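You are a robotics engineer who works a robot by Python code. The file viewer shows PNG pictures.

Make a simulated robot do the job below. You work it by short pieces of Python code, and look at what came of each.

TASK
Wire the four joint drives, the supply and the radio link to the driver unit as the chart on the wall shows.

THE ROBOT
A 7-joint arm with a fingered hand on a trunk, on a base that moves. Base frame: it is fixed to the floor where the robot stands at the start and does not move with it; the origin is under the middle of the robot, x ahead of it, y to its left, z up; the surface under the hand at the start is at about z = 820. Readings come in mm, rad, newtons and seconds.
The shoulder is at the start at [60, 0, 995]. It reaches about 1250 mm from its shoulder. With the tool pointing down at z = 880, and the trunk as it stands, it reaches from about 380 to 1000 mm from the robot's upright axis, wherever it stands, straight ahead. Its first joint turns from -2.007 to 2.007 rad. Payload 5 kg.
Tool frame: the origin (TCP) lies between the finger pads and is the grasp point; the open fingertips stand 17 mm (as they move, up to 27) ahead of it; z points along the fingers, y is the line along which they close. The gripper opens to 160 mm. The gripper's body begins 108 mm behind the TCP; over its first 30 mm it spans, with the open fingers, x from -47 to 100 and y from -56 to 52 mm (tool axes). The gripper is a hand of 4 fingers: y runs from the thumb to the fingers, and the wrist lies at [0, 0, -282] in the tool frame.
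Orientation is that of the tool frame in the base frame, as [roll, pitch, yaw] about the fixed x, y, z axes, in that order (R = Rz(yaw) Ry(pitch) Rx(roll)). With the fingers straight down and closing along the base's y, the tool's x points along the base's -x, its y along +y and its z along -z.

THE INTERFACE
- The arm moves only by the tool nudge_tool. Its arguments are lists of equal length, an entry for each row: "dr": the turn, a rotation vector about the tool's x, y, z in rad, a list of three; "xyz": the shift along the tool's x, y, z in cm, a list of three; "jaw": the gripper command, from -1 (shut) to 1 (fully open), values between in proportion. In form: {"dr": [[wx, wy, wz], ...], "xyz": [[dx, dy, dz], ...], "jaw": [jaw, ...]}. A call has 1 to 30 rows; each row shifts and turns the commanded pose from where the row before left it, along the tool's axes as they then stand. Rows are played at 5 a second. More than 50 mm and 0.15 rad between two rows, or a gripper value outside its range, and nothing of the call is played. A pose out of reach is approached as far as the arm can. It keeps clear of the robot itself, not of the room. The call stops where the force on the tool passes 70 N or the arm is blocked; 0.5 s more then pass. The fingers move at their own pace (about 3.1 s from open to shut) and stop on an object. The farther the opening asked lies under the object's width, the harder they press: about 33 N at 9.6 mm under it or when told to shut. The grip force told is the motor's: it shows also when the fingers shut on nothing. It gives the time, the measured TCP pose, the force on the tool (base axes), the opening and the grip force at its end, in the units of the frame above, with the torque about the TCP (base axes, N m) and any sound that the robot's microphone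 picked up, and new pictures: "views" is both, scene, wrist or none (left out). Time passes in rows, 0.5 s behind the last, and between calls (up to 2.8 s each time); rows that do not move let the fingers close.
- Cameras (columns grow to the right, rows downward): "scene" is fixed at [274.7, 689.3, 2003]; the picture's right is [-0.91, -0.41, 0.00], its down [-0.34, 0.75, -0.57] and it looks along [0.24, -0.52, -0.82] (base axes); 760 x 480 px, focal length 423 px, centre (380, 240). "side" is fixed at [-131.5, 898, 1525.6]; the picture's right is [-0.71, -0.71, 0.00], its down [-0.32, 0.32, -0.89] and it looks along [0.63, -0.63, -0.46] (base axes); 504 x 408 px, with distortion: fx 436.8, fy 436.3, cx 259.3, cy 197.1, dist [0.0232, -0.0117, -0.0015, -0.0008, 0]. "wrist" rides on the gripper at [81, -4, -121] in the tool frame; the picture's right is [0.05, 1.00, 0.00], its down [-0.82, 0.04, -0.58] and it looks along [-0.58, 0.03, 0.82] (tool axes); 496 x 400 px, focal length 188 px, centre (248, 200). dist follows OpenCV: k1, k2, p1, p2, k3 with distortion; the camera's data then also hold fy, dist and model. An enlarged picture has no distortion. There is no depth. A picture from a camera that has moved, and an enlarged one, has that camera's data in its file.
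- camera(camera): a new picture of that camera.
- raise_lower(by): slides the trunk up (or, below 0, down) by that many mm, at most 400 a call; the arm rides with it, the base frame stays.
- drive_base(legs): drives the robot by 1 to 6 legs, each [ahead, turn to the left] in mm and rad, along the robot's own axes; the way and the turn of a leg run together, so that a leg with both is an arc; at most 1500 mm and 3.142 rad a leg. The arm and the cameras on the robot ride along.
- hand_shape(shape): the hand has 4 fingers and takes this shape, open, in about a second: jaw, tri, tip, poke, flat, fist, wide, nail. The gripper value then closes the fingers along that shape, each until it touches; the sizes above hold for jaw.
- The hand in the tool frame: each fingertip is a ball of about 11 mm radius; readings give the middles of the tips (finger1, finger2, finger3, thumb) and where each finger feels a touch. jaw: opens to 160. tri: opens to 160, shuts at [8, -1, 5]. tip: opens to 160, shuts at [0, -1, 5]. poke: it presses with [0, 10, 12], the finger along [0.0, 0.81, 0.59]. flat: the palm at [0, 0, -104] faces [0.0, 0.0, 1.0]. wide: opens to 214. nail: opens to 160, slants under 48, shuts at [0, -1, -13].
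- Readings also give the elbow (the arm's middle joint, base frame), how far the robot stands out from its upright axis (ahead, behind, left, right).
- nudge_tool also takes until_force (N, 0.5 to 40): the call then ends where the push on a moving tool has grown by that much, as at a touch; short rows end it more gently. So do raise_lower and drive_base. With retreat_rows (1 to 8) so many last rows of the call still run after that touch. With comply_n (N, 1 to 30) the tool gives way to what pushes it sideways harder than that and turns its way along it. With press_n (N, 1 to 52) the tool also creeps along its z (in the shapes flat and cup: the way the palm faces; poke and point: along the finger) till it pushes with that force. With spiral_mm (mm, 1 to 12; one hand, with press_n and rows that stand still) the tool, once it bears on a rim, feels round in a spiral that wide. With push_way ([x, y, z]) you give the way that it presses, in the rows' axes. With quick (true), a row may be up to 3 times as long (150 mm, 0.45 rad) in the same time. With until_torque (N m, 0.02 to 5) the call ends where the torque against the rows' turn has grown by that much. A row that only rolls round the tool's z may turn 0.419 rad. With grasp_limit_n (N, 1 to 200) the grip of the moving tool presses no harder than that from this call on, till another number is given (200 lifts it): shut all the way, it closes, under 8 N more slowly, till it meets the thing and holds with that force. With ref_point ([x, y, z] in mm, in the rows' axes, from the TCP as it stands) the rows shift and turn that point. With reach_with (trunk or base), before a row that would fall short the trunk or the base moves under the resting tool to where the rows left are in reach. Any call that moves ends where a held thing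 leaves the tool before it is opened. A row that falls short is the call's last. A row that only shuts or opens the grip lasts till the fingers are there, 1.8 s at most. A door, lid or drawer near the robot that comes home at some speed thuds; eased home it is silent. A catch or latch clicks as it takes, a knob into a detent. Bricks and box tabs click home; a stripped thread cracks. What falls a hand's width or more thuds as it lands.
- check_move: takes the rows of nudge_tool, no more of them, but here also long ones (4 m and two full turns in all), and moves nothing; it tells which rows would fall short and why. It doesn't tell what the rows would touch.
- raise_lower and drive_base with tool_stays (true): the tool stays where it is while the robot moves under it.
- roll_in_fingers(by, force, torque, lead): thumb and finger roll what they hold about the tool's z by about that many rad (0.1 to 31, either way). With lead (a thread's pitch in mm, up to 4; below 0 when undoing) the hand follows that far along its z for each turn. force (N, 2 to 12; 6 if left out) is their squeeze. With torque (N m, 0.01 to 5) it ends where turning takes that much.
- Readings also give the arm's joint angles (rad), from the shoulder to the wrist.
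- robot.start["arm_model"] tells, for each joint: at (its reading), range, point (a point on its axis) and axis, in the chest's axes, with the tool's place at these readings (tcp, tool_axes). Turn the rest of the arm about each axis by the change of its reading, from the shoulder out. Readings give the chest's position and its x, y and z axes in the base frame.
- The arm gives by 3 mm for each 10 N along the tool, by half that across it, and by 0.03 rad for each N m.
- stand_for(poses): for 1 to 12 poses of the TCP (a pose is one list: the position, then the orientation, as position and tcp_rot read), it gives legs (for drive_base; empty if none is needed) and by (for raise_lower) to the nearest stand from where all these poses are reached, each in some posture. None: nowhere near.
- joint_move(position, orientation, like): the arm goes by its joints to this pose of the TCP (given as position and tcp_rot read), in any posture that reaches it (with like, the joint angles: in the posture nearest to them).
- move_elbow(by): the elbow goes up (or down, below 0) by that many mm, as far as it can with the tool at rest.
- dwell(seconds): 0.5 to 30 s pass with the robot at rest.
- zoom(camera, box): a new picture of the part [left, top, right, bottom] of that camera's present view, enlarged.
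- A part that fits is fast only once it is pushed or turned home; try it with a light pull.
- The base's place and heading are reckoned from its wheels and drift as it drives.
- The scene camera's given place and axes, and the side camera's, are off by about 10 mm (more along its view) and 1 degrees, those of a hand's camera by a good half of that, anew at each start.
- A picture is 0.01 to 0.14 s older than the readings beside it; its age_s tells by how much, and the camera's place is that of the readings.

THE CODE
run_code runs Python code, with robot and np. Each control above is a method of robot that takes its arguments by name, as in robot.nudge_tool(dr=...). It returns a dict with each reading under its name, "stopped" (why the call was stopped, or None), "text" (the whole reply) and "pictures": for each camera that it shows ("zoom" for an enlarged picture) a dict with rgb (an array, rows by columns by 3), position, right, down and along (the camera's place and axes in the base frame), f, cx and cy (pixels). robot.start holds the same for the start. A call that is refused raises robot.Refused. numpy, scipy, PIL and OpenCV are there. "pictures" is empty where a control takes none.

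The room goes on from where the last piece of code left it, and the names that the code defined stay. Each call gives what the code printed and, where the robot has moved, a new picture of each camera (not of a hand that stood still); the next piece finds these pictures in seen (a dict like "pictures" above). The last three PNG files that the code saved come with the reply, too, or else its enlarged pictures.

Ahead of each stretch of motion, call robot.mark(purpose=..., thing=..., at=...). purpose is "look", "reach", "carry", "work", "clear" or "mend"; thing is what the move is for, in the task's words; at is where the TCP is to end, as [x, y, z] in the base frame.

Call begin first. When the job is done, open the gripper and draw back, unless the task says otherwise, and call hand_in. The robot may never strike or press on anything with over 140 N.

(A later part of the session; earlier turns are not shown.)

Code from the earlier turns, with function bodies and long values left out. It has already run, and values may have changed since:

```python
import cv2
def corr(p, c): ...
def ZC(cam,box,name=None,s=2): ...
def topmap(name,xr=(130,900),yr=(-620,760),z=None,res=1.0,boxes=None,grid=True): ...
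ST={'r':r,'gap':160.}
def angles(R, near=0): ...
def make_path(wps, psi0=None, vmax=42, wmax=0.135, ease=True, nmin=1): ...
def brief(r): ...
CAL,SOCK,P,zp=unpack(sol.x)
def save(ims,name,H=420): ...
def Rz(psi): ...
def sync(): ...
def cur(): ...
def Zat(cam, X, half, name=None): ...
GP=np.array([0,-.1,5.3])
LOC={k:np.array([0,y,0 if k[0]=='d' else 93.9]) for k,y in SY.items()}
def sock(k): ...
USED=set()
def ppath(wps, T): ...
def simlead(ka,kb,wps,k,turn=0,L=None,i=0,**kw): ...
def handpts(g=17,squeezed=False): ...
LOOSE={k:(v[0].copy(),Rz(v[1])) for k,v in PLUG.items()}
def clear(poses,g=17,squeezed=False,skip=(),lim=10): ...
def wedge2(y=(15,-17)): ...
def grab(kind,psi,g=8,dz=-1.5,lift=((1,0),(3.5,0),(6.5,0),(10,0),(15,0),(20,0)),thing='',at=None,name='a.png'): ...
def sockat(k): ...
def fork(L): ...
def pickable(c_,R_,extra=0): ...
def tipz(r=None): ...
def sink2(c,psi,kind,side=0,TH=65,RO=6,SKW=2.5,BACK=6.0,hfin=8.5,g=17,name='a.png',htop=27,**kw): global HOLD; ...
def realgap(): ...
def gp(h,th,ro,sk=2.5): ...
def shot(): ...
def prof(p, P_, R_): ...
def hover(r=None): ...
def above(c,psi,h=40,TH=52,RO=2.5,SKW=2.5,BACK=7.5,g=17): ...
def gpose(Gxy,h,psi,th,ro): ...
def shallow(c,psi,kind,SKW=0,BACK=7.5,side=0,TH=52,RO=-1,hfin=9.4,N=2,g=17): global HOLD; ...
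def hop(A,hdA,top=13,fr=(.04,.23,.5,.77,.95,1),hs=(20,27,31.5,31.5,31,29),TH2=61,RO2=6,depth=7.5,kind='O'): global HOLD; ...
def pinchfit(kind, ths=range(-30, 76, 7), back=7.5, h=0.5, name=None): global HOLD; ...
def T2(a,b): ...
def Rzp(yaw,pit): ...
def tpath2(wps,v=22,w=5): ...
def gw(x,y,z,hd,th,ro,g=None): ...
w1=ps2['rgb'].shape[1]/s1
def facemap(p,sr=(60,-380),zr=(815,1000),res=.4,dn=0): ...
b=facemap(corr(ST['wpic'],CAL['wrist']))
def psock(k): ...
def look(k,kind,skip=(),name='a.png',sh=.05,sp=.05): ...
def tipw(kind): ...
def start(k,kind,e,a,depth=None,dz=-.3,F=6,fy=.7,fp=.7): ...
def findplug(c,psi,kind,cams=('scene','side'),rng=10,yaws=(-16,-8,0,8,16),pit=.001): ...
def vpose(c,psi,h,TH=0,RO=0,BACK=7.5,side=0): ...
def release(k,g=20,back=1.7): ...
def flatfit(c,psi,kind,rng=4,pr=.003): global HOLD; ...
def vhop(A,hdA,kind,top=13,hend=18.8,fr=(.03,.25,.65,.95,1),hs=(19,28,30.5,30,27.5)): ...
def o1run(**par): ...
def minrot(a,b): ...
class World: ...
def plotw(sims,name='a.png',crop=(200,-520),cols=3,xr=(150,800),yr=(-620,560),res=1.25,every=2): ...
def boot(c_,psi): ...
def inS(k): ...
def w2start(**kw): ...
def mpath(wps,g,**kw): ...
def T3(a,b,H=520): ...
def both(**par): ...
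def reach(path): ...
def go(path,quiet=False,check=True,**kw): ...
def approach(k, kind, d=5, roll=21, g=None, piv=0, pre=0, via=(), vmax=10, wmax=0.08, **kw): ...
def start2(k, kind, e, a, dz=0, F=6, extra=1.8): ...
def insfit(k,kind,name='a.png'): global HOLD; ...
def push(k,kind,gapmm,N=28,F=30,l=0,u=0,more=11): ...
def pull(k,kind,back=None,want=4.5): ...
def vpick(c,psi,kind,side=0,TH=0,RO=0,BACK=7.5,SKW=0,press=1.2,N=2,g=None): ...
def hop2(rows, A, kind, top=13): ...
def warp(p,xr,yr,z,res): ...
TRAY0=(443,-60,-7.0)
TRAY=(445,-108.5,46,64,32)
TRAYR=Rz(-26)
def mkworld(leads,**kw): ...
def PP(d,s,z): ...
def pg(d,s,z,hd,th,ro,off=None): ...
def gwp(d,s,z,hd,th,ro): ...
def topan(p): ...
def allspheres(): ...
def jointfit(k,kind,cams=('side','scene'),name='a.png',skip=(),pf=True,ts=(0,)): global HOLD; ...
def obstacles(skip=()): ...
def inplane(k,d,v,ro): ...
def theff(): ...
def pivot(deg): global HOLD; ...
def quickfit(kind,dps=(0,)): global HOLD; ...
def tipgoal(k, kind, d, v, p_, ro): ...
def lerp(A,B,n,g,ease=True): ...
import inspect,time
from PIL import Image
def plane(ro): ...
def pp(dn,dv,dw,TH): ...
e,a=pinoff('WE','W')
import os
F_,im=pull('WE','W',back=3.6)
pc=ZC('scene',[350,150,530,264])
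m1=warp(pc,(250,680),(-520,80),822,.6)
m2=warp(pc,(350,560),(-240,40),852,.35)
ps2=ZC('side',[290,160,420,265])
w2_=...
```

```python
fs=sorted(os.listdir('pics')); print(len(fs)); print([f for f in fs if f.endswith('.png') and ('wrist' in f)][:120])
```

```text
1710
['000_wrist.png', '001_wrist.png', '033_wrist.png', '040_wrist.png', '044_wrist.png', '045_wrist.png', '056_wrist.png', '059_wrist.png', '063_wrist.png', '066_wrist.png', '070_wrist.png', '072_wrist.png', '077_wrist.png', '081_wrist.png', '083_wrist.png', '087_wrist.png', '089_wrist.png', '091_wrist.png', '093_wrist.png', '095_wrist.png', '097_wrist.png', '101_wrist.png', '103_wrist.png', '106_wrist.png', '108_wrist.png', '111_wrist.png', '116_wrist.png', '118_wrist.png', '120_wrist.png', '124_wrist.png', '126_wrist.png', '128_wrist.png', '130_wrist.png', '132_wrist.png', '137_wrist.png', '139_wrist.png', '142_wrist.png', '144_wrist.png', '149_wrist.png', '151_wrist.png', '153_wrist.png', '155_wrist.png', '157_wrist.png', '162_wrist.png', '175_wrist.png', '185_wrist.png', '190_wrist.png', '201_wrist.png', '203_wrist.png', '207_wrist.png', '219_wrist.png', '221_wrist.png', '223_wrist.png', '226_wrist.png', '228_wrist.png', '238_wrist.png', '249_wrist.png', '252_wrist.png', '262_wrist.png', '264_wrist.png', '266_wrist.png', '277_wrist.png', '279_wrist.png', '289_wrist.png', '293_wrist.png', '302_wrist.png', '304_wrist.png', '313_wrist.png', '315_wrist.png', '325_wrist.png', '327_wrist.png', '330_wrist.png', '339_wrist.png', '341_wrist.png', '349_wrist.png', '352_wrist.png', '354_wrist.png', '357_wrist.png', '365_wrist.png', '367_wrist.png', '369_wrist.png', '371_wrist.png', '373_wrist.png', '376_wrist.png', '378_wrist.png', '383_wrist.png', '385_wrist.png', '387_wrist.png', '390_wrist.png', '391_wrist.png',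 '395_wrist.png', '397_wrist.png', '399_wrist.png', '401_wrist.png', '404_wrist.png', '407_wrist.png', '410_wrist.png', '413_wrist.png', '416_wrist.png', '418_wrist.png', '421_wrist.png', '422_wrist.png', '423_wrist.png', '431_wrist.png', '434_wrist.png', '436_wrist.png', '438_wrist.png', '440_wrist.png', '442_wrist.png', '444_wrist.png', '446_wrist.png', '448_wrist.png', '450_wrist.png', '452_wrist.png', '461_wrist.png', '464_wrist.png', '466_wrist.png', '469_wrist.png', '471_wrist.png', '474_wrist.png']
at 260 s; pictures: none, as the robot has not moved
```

```python
sel=[f for f in fs if f.endswith('.png') and 120<=int(f[:3])<=160]
print(sel)
ims=[]
for f in sel:
    im=np.array(Image.open('pics/'+f).convert('RGB')); im=cv2.resize(im,(248,200),interpolation=cv2.INTER_AREA); cv2.putText(im,f,(3,14),0,.5,(255,255,0),1); ims.append(im)
while len(ims)%7: ims.append(np.zeros_like(ims[0]))
Image.fromarray(np.vstack([np.hstack(ims[i:i+7]) for i in range(0,len(ims),7)])).save('a.png')
```

```text
['120_wrist.png', '121_zoom.png', '122_zoom.png', '123_zoom.png', '124_scene.png', '124_side.png', '124_wrist.png', '126_wrist.png', '128_wrist.png', '129_zoom.png', '130_scene.png', '130_side.png', '130_wrist.png', '132_wrist.png', '133_zoom.png', '134_zoom.png', '135_zoom.png', '136_zoom.png', '137_scene.png', '137_side.png', '137_wrist.png', '139_wrist.png', '140_zoom.png', '142_wrist.png', '143_zoom.png', '144_scene.png', '144_side.png', '144_wrist.png', '145_zoom.png', '146_zoom.png', '147_zoom.png', '149_wrist.png', '150_zoom.png', '151_scene.png', '151_side.png', '151_wrist.png', '153_wrist.png', '154_zoom.png', '155_scene.png', '155_side.png', '155_wrist.png', '157_wrist.png', '158_zoom.png', '159_zoom.png', '160_zoom.png']
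at 260 s; pictures: a.png
```

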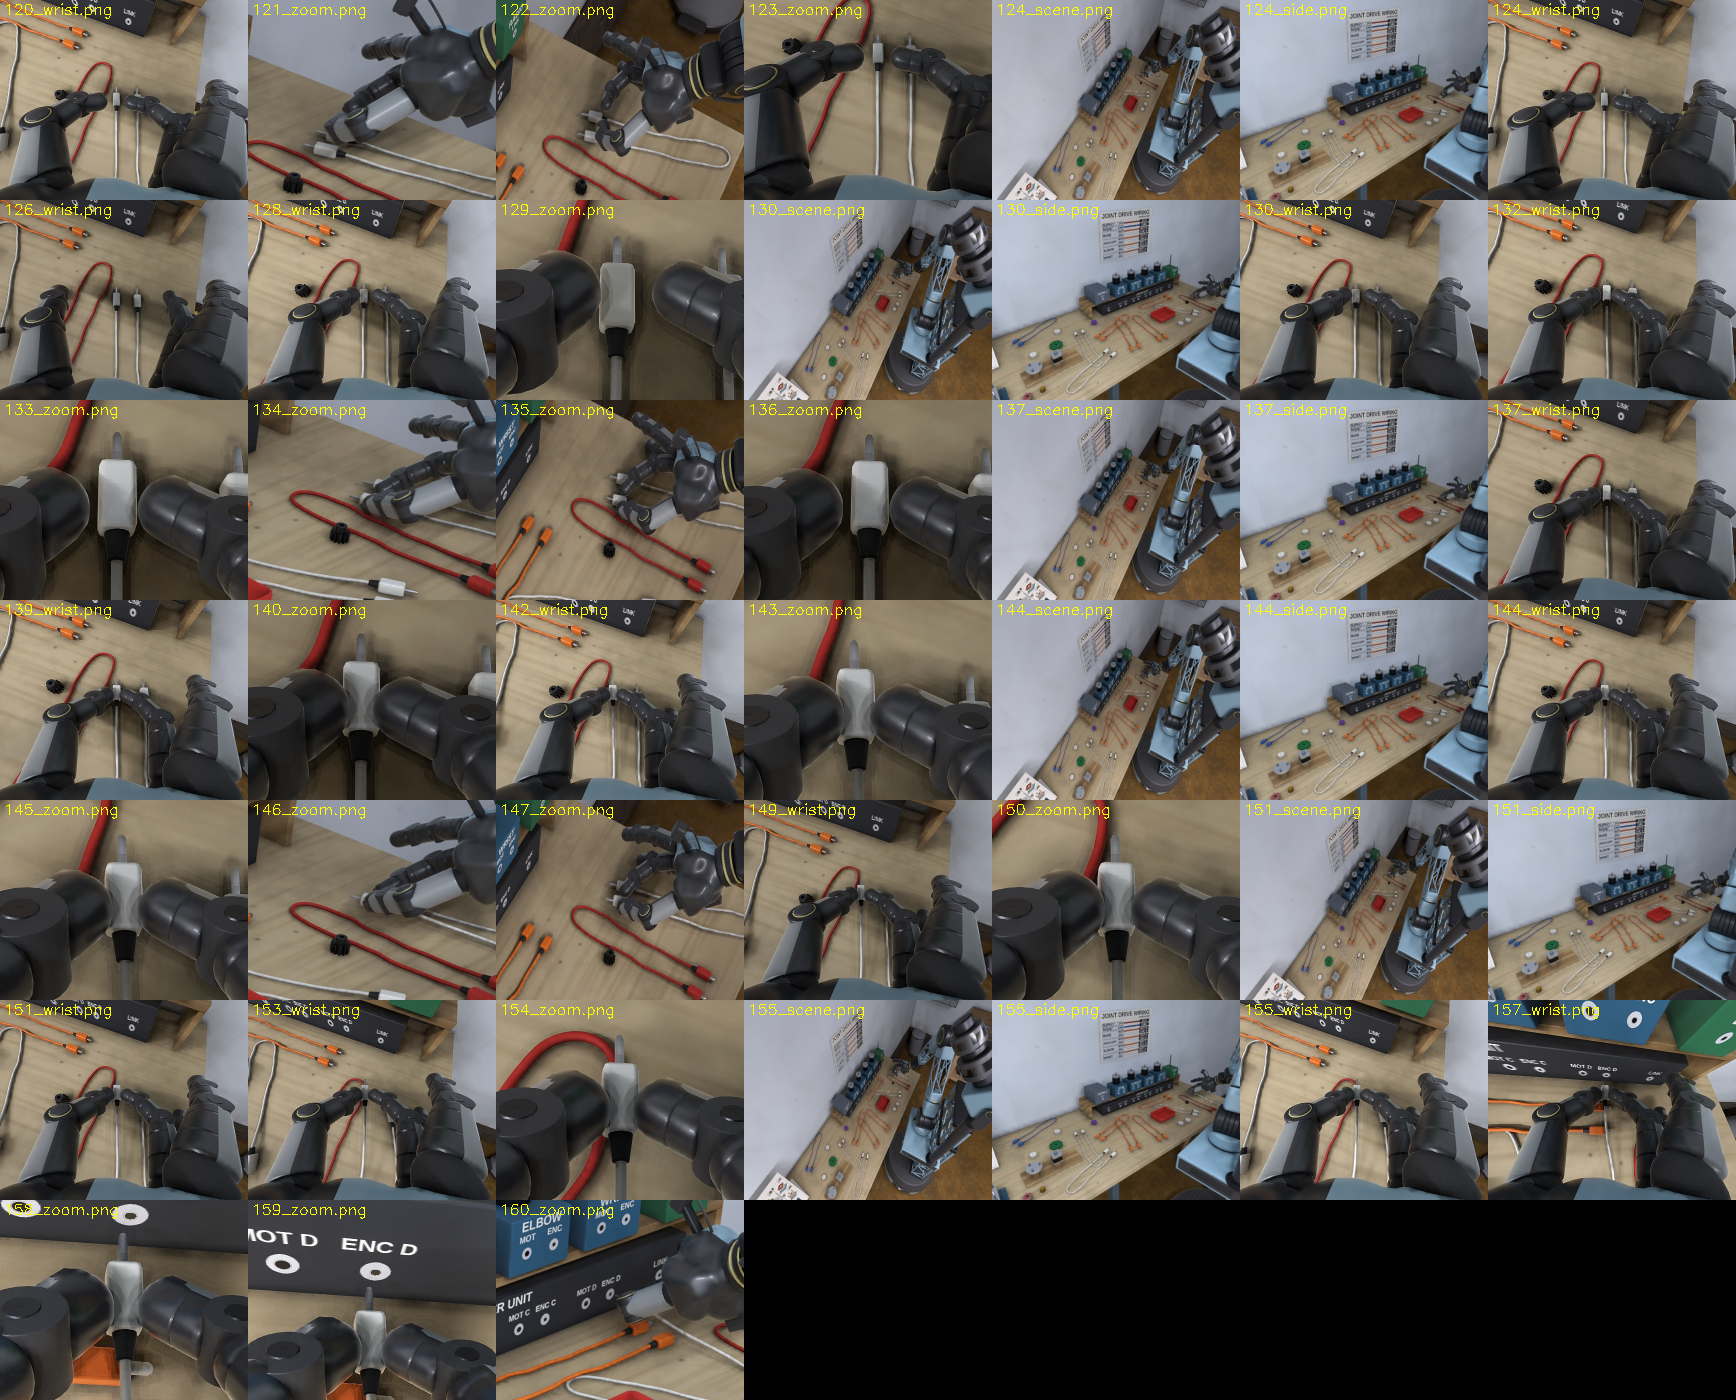

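```python
L_=lambda f: np.array(Image.open('pics/'+f).convert('RGB'))
save([L_('121_zoom.png'),L_('122_zoom.png')],'a.png',640); save([L_('123_zoom.png'),w2_['rgb']],'b.png',700)
```

```text
at 260 s; pictures: a.png, b.png
```

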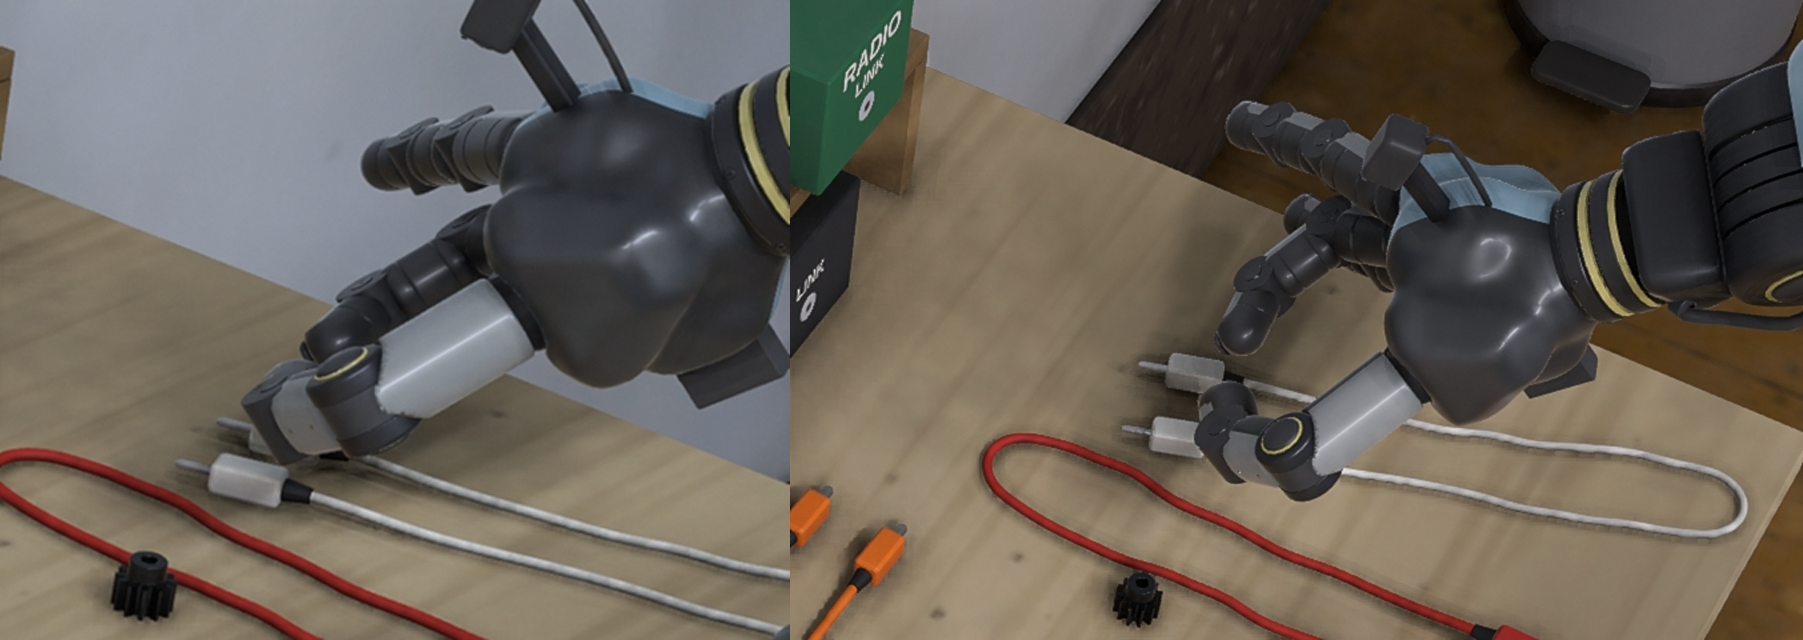

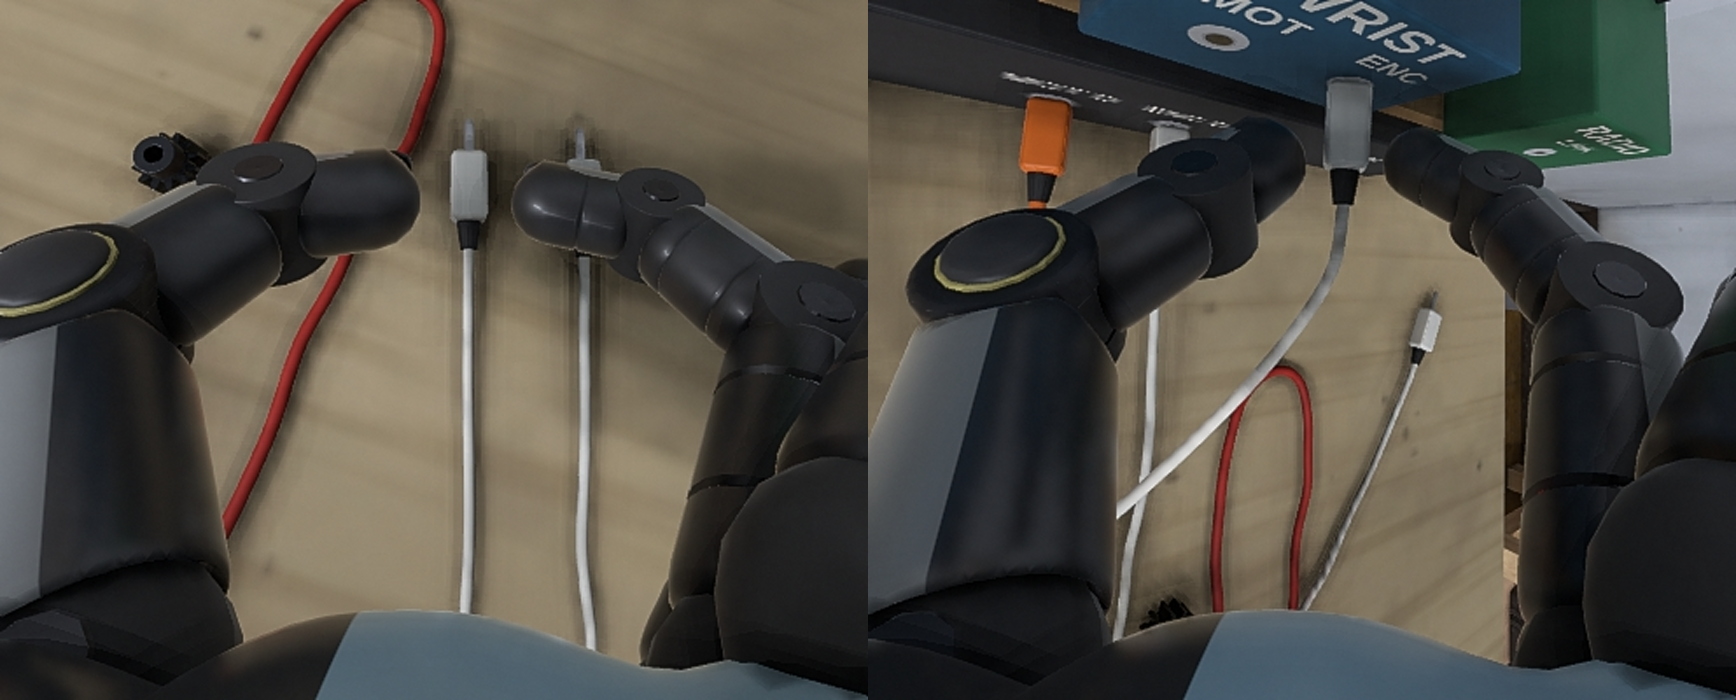

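```python
P_,R_=cur(); a0=angles(R_); G0=P_+R_@GP
Wl=np.array([470.5,-53.])
w1=(P_-R_[:,2]*32,a0[0],a0[1],a0[2]-2,22)
wps=[w1,gw(525,-215,965,-16,28,26,22),gw(478,-75,915,-26,8,15,22),gw(*Wl,880,-27,5,14,22),gw(*Wl,845,-27,5,14,22)]
path=make_path(wps,vmax=40)
print(clear([q[:2] for q in path[:-4]],g=22,lim=8)); print(clear([q[:2] for q in path],g=22,skip=('tray',),lim=8)); reach(path)
# tray walls as four thin boxes
def traywalls(c,yaw):
    R=Rz(yaw); c=np.array([c[0],c[1],836.2])
    return [('trayL',c+R@[0,62,0],R,np.array([44,1.2,16])),('trayR',c+R@[0,-62,0],R,np.array([44,1.2,16])),('trayF',c+R@[43,0,0],R,np.array([1.2,63,16])),('trayN',c+R@[-43,0,0],R,np.array([1.2,63,16]))]
def clearB(poses,B,g=17,squeezed=False,lim=10):
    nm,X0,r_=handpts(g,squeezed); out={}
    for pose in poses:
        X=pose[0]+X0@pose[1].T
        for k,cb,Rb,hb in B:
            q=np.abs((X-cb)@Rb)-hb; d=np.linalg.norm(np.maximum(q,0),axis=1)+np.minimum(q.max(1),0)-r_
            for n_ in set(nm[d<lim]): out[k+'/'+n_]=min(out.get(k+'/'+n_,99),round(float(d[nm==n_].min()),1))
    return out
print(clearB([q[:2] for q in path],traywalls((443,-108),-27),g=22,lim=15), clearB([path[-1][:2]],traywalls((443,-108),-27),g=6,squeezed=True,lim=15))
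st=corr(robot.start['pictures']['scene'],CAL['scene'])
m0=warp(st,(350,560),(-240,40),852,.35); save([m0,m2],'a.png',600)
```

```text
{}
{'table/tnail': 5.0, 'table/ttip': 7.4}
12 rows: every row is in reach
{'trayL/ftip': 9.9, 'trayL/ttip': 8.7} {'trayL/tnail': 10.0, 'trayL/ftip': 2.2, 'trayL/ttip': 0.9, 'trayF/f1': 13.3, 'trayN/f3': 8.3}
at 260 s; pictures: scene, wrist, side, a.png
```

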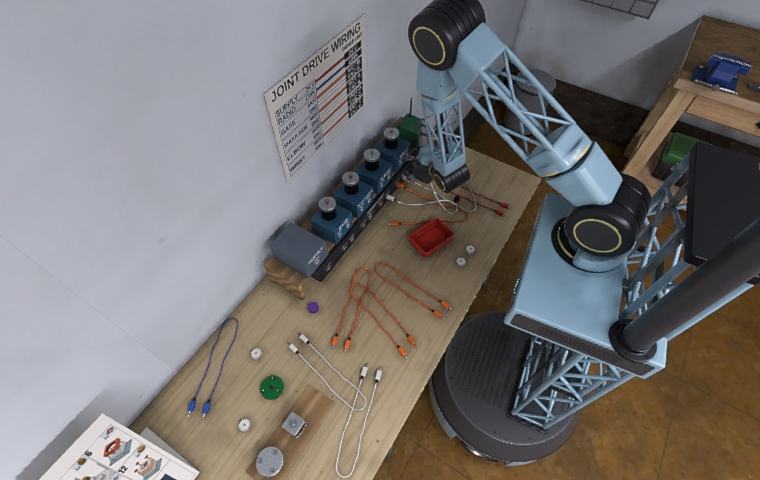

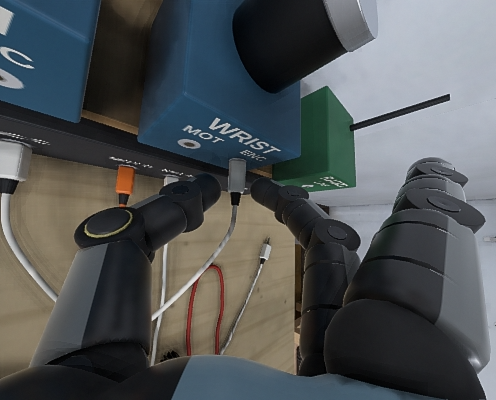

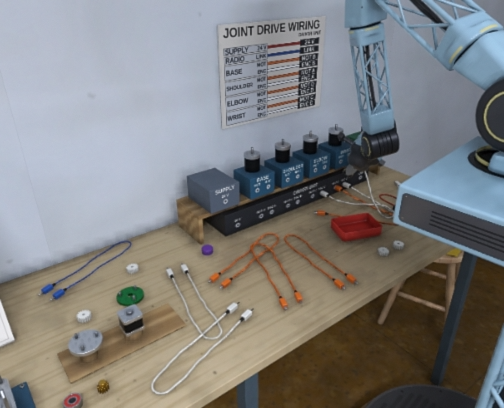

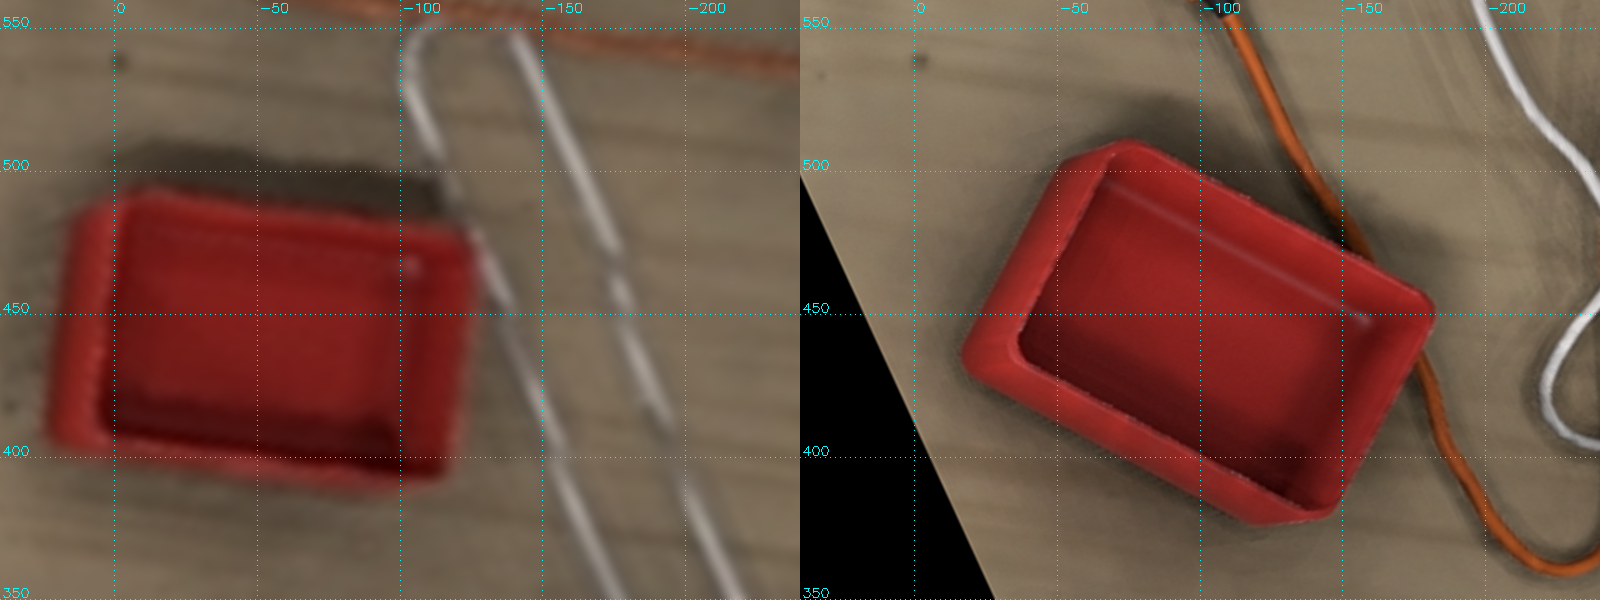

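```python
robot.mark(purpose='mend',thing='red tray, nudged aside earlier: take it by its wall',at=[470,-52,850])
wps=[w1_ for w1_ in wps]; Wl=np.array([470.5,-52.])
P_,R_=cur()
wps=[(P_-R_[:,2]*32,a0[0],a0[1],a0[2]-2,22),gw(525,-215,965,-16,28,26,22),gw(478,-72,912,-26,8,15,22),gw(*Wl,880,-27,5,14,22),gw(*Wl,846,-27,5,14,22)]
path=make_path(wps,vmax=38); path+=[(*path[-1][:2],22),(*path[-1][:2],0),(*path[-1][:2],0)]
r=go(path,grasp_limit_n=4)
p=Zat('wrist',np.array([*Wl,845]),70); save([p['rgb']],'a.png',600)
```

```text
16 rows: every row is in reach
t 265.2 P [470.2 -53.1 851.4] ang [-27.    5.   14.2] F [-0.4, -0.1, 0.1] T [-0.01, -0.03, 0.0] gap 0.0 grip 3.9 stop None
    mean force: [0.08, -0.07, 0.28]
    fingertips: [[30.0, 117.2, -8.1], [0.1, 8.0, 7.2], [-30.0, 117.0, -7.8], [-0.3, -13.4, 3.4]]
    touch: [-, [0.2, -0.6, 3.6], -, [-0.2, -4.8, 6.2]]
    joint angles: [-0.396, 0.918, -0.367, 2.342, 1.808, 0.04, 0.377]
    elbow: [453.1, 149.0, 1570.3]
    joints allow a turn about the tool's z of: [3.665, -3.665]
    off aim [ 0.61 -2.7  -0.36] [-0.24  0.11 -0.09]
at 265 s; pictures: scene, wrist, side, a.png
```

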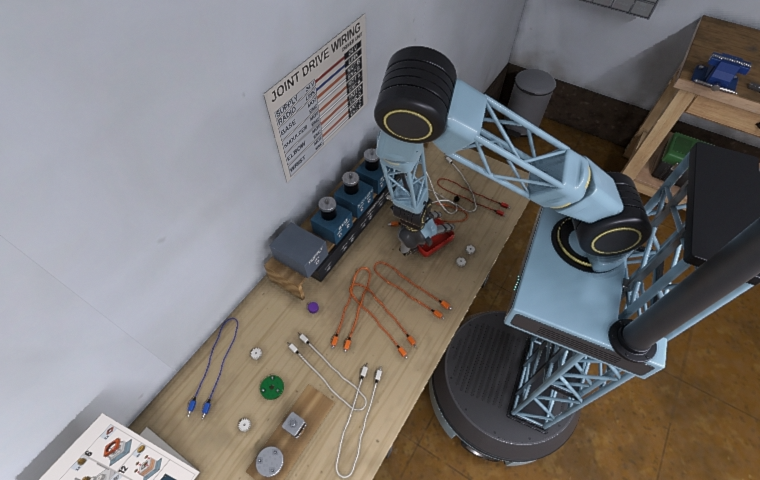

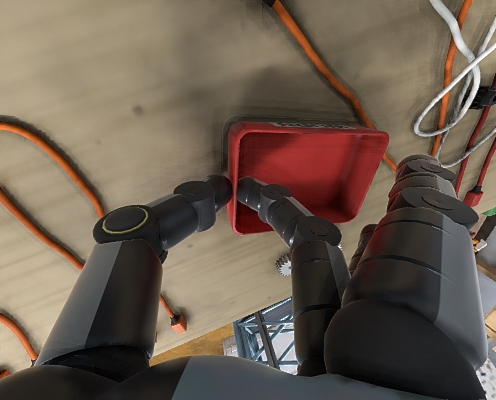

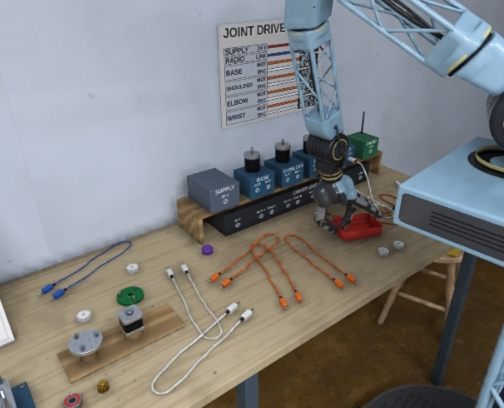

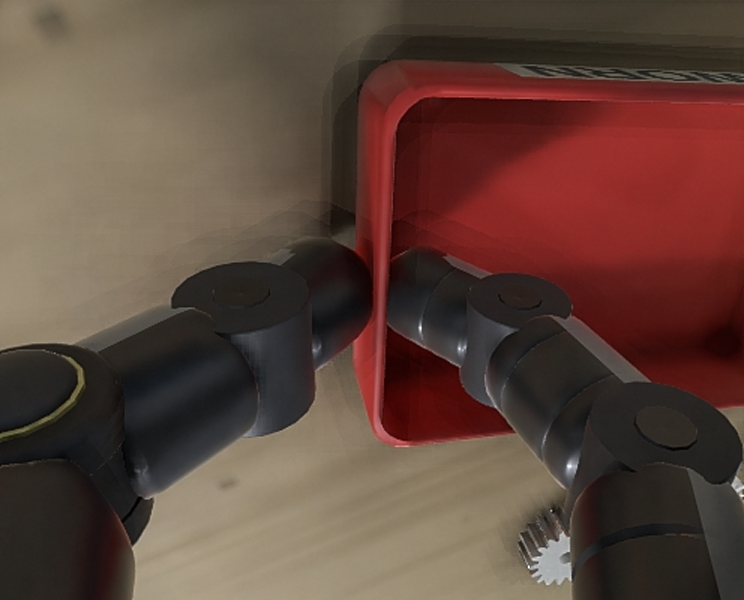

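```python
robot.mark(purpose='mend',thing='red tray: slide it back to its place',at=[450,2,851])
A=ST['cmd']; B=gpose((450,3.5),26.3,-7,5,14)
path=lerp(A,B,7,0)+[(*B,0)]
r=go(path,until_force=8)
pc=ZC('scene',[380,190,510,272]); m3=warp(pc,(350,560),(-240,40),852,.35); save([m0,m3],'a.png',600)
```

```text
8 rows: every row is in reach
t 268.0 P [449.4   3.4 851.6] ang [-7.   4.7 13.9] F [-0.9, 0.2, -0.1] T [0.01, -0.02, 0.02] gap 0.0 grip 3.6 stop None
    fingertips: [[30.3, 107.9, -2.5], [-0.1, 8.8, 5.8], [-29.7, 105.6, -0.9], [-0.3, -13.4, 3.4]]
    touch: [-, [0.5, 0.2, 4.2], -, [0.4, -2.9, 5.8]]
    joint angles: [-0.82, 1.044, -0.634, 2.424, 2.061, 0.328, 0.037]
    elbow: [384.7, 310.6, 1519.2]
    joints allow a turn about the tool's z of: [3.84, -3.491]
    off aim [ 0.89 -0.5  -0.14] [-0.03  0.12 -0.09]
at 268 s; pictures: scene, wrist, side, a.png
```

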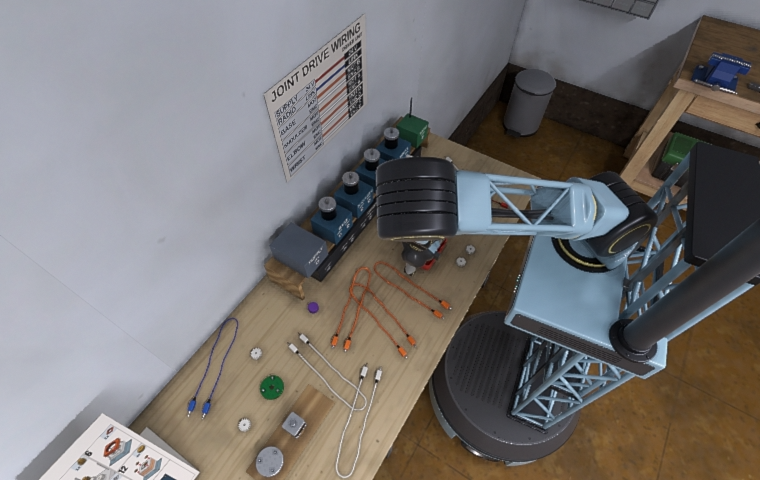

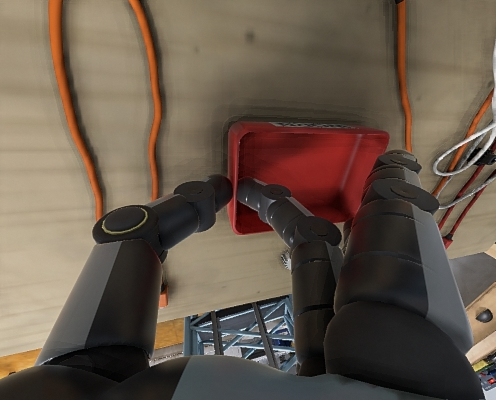

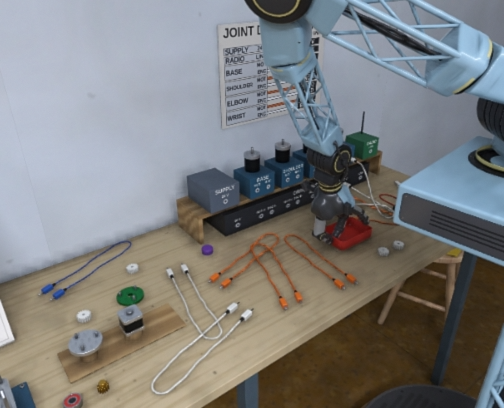

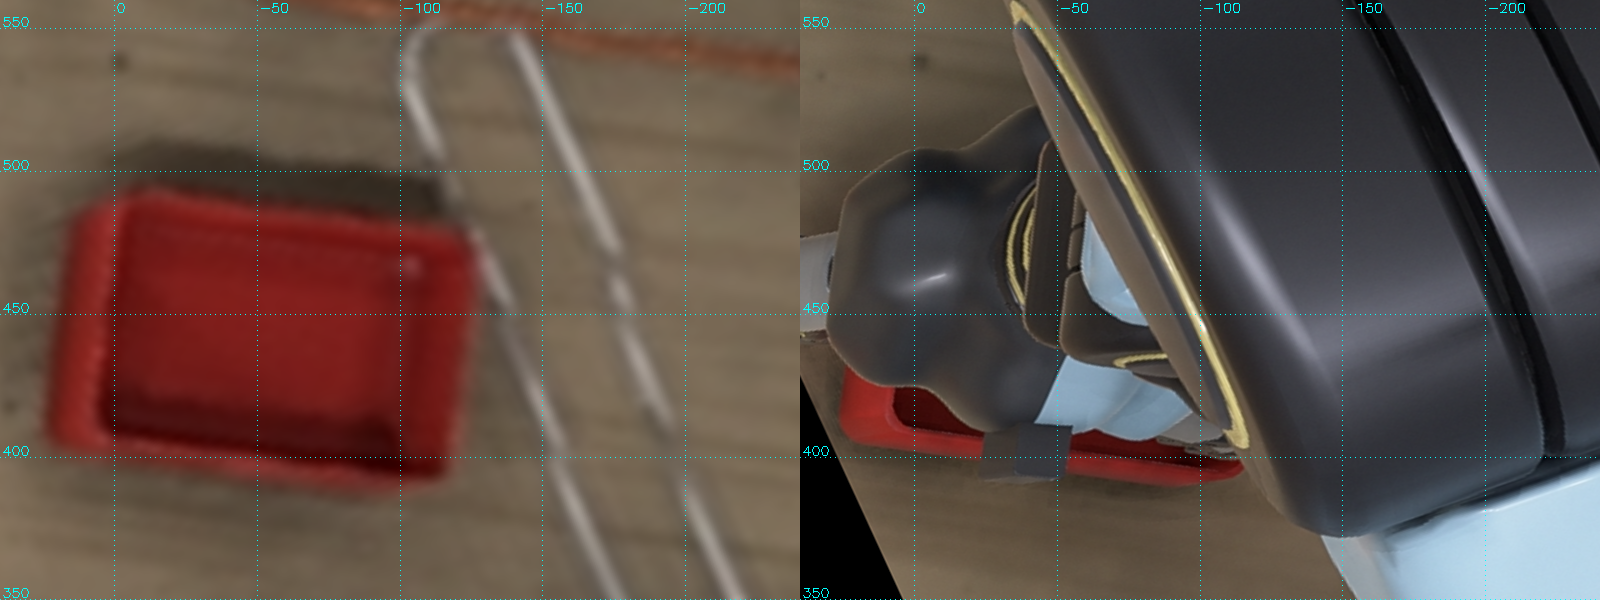

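```python
TRAY=(444,-58.5,46,64,32); TRAYR=Rz(-7)
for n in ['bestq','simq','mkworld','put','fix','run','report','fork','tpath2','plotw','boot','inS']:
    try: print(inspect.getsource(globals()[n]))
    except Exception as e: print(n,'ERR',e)
print({k:sock(k).round(0).tolist() for k in LOC})
print(robot.start['arm_model'])
```

```text
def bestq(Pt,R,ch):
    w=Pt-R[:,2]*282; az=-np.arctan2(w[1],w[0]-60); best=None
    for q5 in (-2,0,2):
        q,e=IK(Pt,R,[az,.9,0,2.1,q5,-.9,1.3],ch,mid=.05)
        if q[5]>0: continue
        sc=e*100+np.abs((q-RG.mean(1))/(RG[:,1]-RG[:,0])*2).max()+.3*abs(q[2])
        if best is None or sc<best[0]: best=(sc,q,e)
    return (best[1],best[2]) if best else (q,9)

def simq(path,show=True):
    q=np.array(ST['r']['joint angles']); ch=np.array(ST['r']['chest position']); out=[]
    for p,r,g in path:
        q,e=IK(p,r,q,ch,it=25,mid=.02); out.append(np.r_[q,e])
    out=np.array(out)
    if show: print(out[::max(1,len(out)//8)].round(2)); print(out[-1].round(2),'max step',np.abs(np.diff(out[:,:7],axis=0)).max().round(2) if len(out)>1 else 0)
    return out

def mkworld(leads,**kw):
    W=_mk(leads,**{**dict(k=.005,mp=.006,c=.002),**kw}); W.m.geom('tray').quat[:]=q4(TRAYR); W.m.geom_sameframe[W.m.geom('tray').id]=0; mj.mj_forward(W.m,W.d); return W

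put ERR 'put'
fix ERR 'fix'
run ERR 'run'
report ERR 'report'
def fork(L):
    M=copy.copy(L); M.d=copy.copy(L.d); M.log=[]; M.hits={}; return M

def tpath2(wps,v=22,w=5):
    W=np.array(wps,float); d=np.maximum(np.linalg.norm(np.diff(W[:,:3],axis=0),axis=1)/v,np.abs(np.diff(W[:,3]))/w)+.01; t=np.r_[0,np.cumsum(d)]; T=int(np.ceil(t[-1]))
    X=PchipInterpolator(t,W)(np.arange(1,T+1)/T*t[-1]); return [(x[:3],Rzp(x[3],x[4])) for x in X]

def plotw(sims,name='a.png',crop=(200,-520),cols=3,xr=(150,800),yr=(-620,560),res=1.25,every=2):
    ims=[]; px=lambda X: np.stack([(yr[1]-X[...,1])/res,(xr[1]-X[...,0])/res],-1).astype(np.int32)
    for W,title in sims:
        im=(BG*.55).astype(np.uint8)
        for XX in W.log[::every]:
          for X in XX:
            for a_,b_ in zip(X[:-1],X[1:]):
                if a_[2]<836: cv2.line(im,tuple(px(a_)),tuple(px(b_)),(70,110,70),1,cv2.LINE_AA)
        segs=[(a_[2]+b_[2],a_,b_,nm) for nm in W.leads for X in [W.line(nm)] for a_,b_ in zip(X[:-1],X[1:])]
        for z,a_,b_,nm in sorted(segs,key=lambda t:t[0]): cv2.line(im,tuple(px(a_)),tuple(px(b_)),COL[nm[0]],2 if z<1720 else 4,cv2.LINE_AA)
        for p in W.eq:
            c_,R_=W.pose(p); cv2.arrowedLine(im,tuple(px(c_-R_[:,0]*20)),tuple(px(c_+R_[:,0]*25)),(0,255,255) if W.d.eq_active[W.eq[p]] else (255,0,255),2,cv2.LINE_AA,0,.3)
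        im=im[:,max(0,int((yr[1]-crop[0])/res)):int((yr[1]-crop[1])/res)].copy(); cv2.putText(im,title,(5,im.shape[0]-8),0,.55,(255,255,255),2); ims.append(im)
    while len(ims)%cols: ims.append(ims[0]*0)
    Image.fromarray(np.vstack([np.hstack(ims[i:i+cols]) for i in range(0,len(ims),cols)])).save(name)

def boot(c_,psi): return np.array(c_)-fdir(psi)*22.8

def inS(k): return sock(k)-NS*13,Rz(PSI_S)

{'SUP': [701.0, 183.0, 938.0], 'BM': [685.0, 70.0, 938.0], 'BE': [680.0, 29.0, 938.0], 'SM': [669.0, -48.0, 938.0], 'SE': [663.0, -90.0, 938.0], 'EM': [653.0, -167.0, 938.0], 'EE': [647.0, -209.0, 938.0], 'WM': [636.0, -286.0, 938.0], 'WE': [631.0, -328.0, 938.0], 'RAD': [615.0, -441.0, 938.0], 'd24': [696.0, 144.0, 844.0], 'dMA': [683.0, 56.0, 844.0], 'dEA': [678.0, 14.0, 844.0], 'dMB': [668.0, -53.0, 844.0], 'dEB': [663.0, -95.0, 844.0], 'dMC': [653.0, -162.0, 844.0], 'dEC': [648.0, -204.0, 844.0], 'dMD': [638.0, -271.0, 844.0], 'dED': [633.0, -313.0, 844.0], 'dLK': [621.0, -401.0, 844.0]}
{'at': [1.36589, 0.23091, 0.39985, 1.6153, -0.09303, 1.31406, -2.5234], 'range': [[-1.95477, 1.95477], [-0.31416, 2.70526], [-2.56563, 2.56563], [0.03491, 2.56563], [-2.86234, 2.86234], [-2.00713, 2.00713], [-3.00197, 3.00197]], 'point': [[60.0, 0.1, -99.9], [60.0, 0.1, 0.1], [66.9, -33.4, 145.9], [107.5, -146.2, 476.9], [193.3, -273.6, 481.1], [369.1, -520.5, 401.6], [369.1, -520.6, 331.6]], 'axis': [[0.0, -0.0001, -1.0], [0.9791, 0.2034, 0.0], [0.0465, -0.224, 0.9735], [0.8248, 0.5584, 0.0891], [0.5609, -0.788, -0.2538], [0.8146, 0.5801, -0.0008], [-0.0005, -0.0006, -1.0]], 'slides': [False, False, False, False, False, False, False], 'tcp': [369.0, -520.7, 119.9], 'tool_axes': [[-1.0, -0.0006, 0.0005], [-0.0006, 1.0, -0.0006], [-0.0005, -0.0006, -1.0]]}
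at 268 s; pictures: none, as the robot has not moved
```

```python
robot.mark(purpose='clear',thing='red tray',at=[449,3,1020])
r=go([(*ST['cmd'],16.8),(*ST['cmd'],16.8)],quiet=True,grasp_limit_n=2)
off0=cur()[0]-ST['cmd'][0]
r=robot.raise_lower(by=170); ST['r']=r; sync(); ST['cmd']=(cur()[0]-off0,ST['cmd'][1]); print(r['text'])
m=topmap('a.png',xr=(200,900),yr=(-560,760),res=1.0)
```

```text
t: 272.5
position: [451.0, 1.9, 1021.1]
tcp_rot: [2.898, -0.079, -0.102]
force: [-0.3, 0.0, 0.2]
ft_torque: [0.0, -0.02, 0.03]
finger_gap: 15.8
finger_force: 0.0
shape: tip
fingertips: [[30.0, 124.4, -14.7], [0.1, 18.5, 7.1], [-30.6, 125.2, -14.6], [-0.5, -21.3, 3.9]]
joint angles: [-0.822, 1.04, -0.641, 2.426, 2.042, 0.33, 0.052]
elbow: [383.8, 311.3, 1687.6]
trunk travel left (down, up): [-821.0, 169.0]
robot x, y, heading: [1.0, 0.1, -0.001]
stands out: [550.0, 310.0, 403.0, 350.0]
chest position: [0.3, 0.1, 1465.2]
chest axes: [[1.0, 0.0, 0.0], [0.0, 1.0, 0.0], [0.0, 0.0, 1.0]]
Traceback (most recent call last):
  File "code177", line 5, in <module>
    m=topmap('a.png',xr=(200,900),yr=(-560,760),res=1.0)
  File "code12", line 18, in topmap
    v=int((xr[1]-x)/res); out[v,::4]=(0,255,255); cv2.putText(out,str(x),(2,v-2),0,.45,(0,255,255),1)
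                          ~~~^^^^^^^
IndexError: index 700 is out of bounds for axis 0 with size 700
at 272 s; pictures: scene, wrist, side, 822_zoom.png, 823_zoom.png, 824_zoom.png
```

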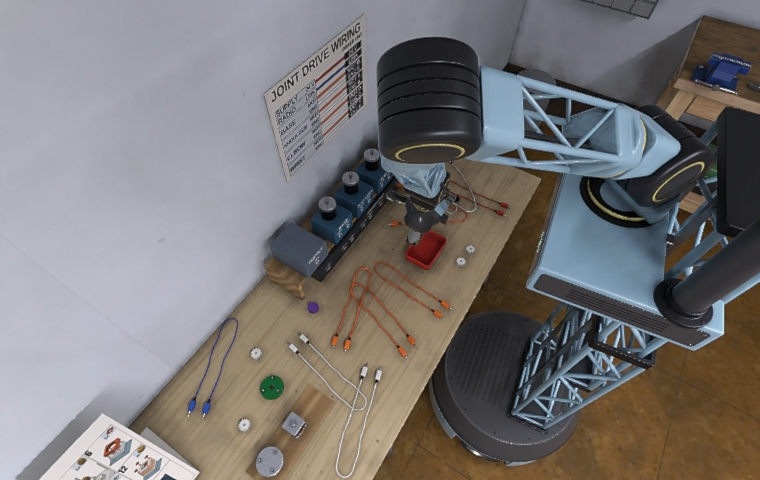

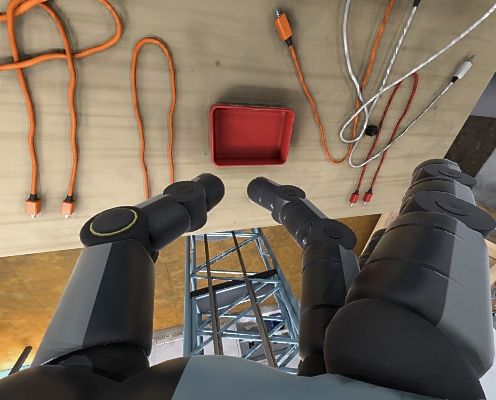

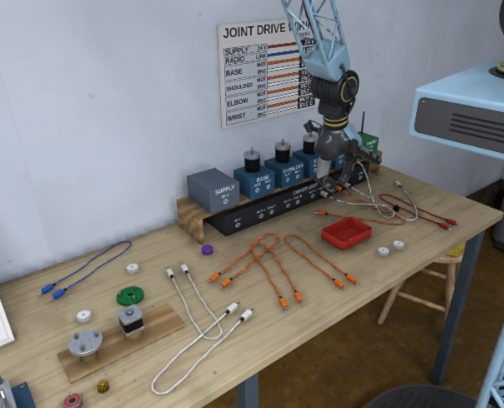

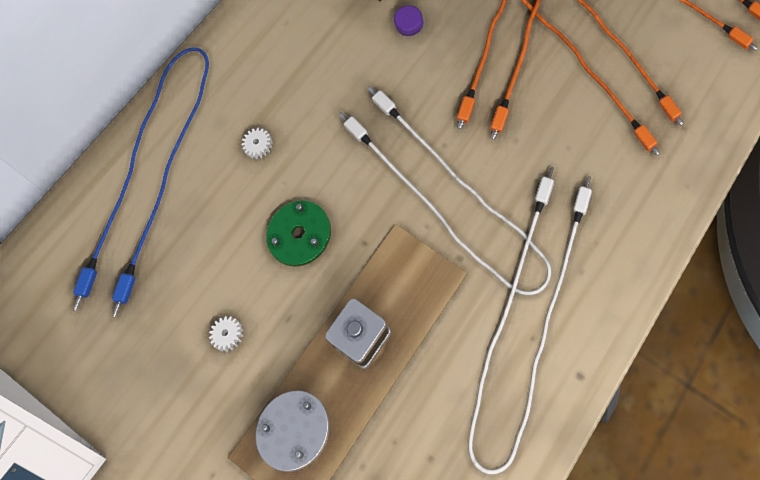

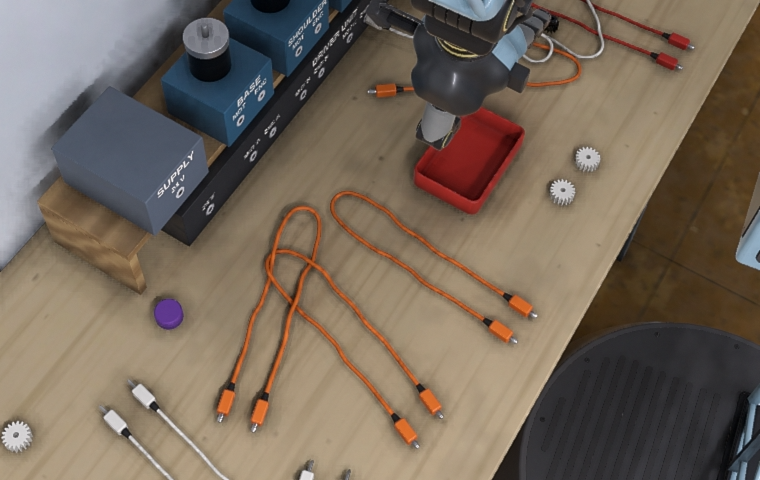

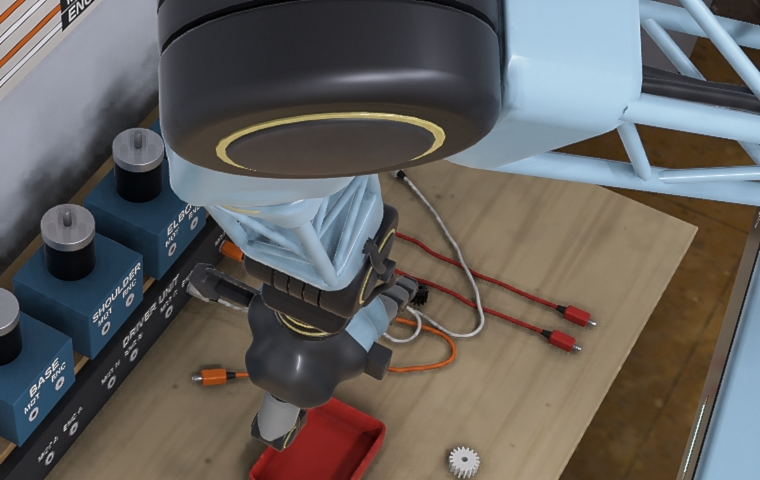

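```python
m=topmap(None,xr=(205,900),yr=(-560,760),res=1.0)
for k in LOC:
    s_=sock(k); u,v=int(760-s_[1]),int(900-s_[0]); cv2.circle(m,(u,v),4,(0,255,0) if k[0]=='d' else (255,0,255),-1); cv2.putText(m,k,(u-15,v+(16 if k[0]=='d' else -8)),0,.42,(255,255,255),1)
Image.fromarray(m).save('a.png')
pw=corr(ST['wpic'],CAL['wrist']); mw=warp(ZC('wrist',[0,0,300,242]),(255,650),(-100,330),822,.5); Image.fromarray(mw).save('b.png')
```

```text
at 272 s; pictures: a.png, b.png
```

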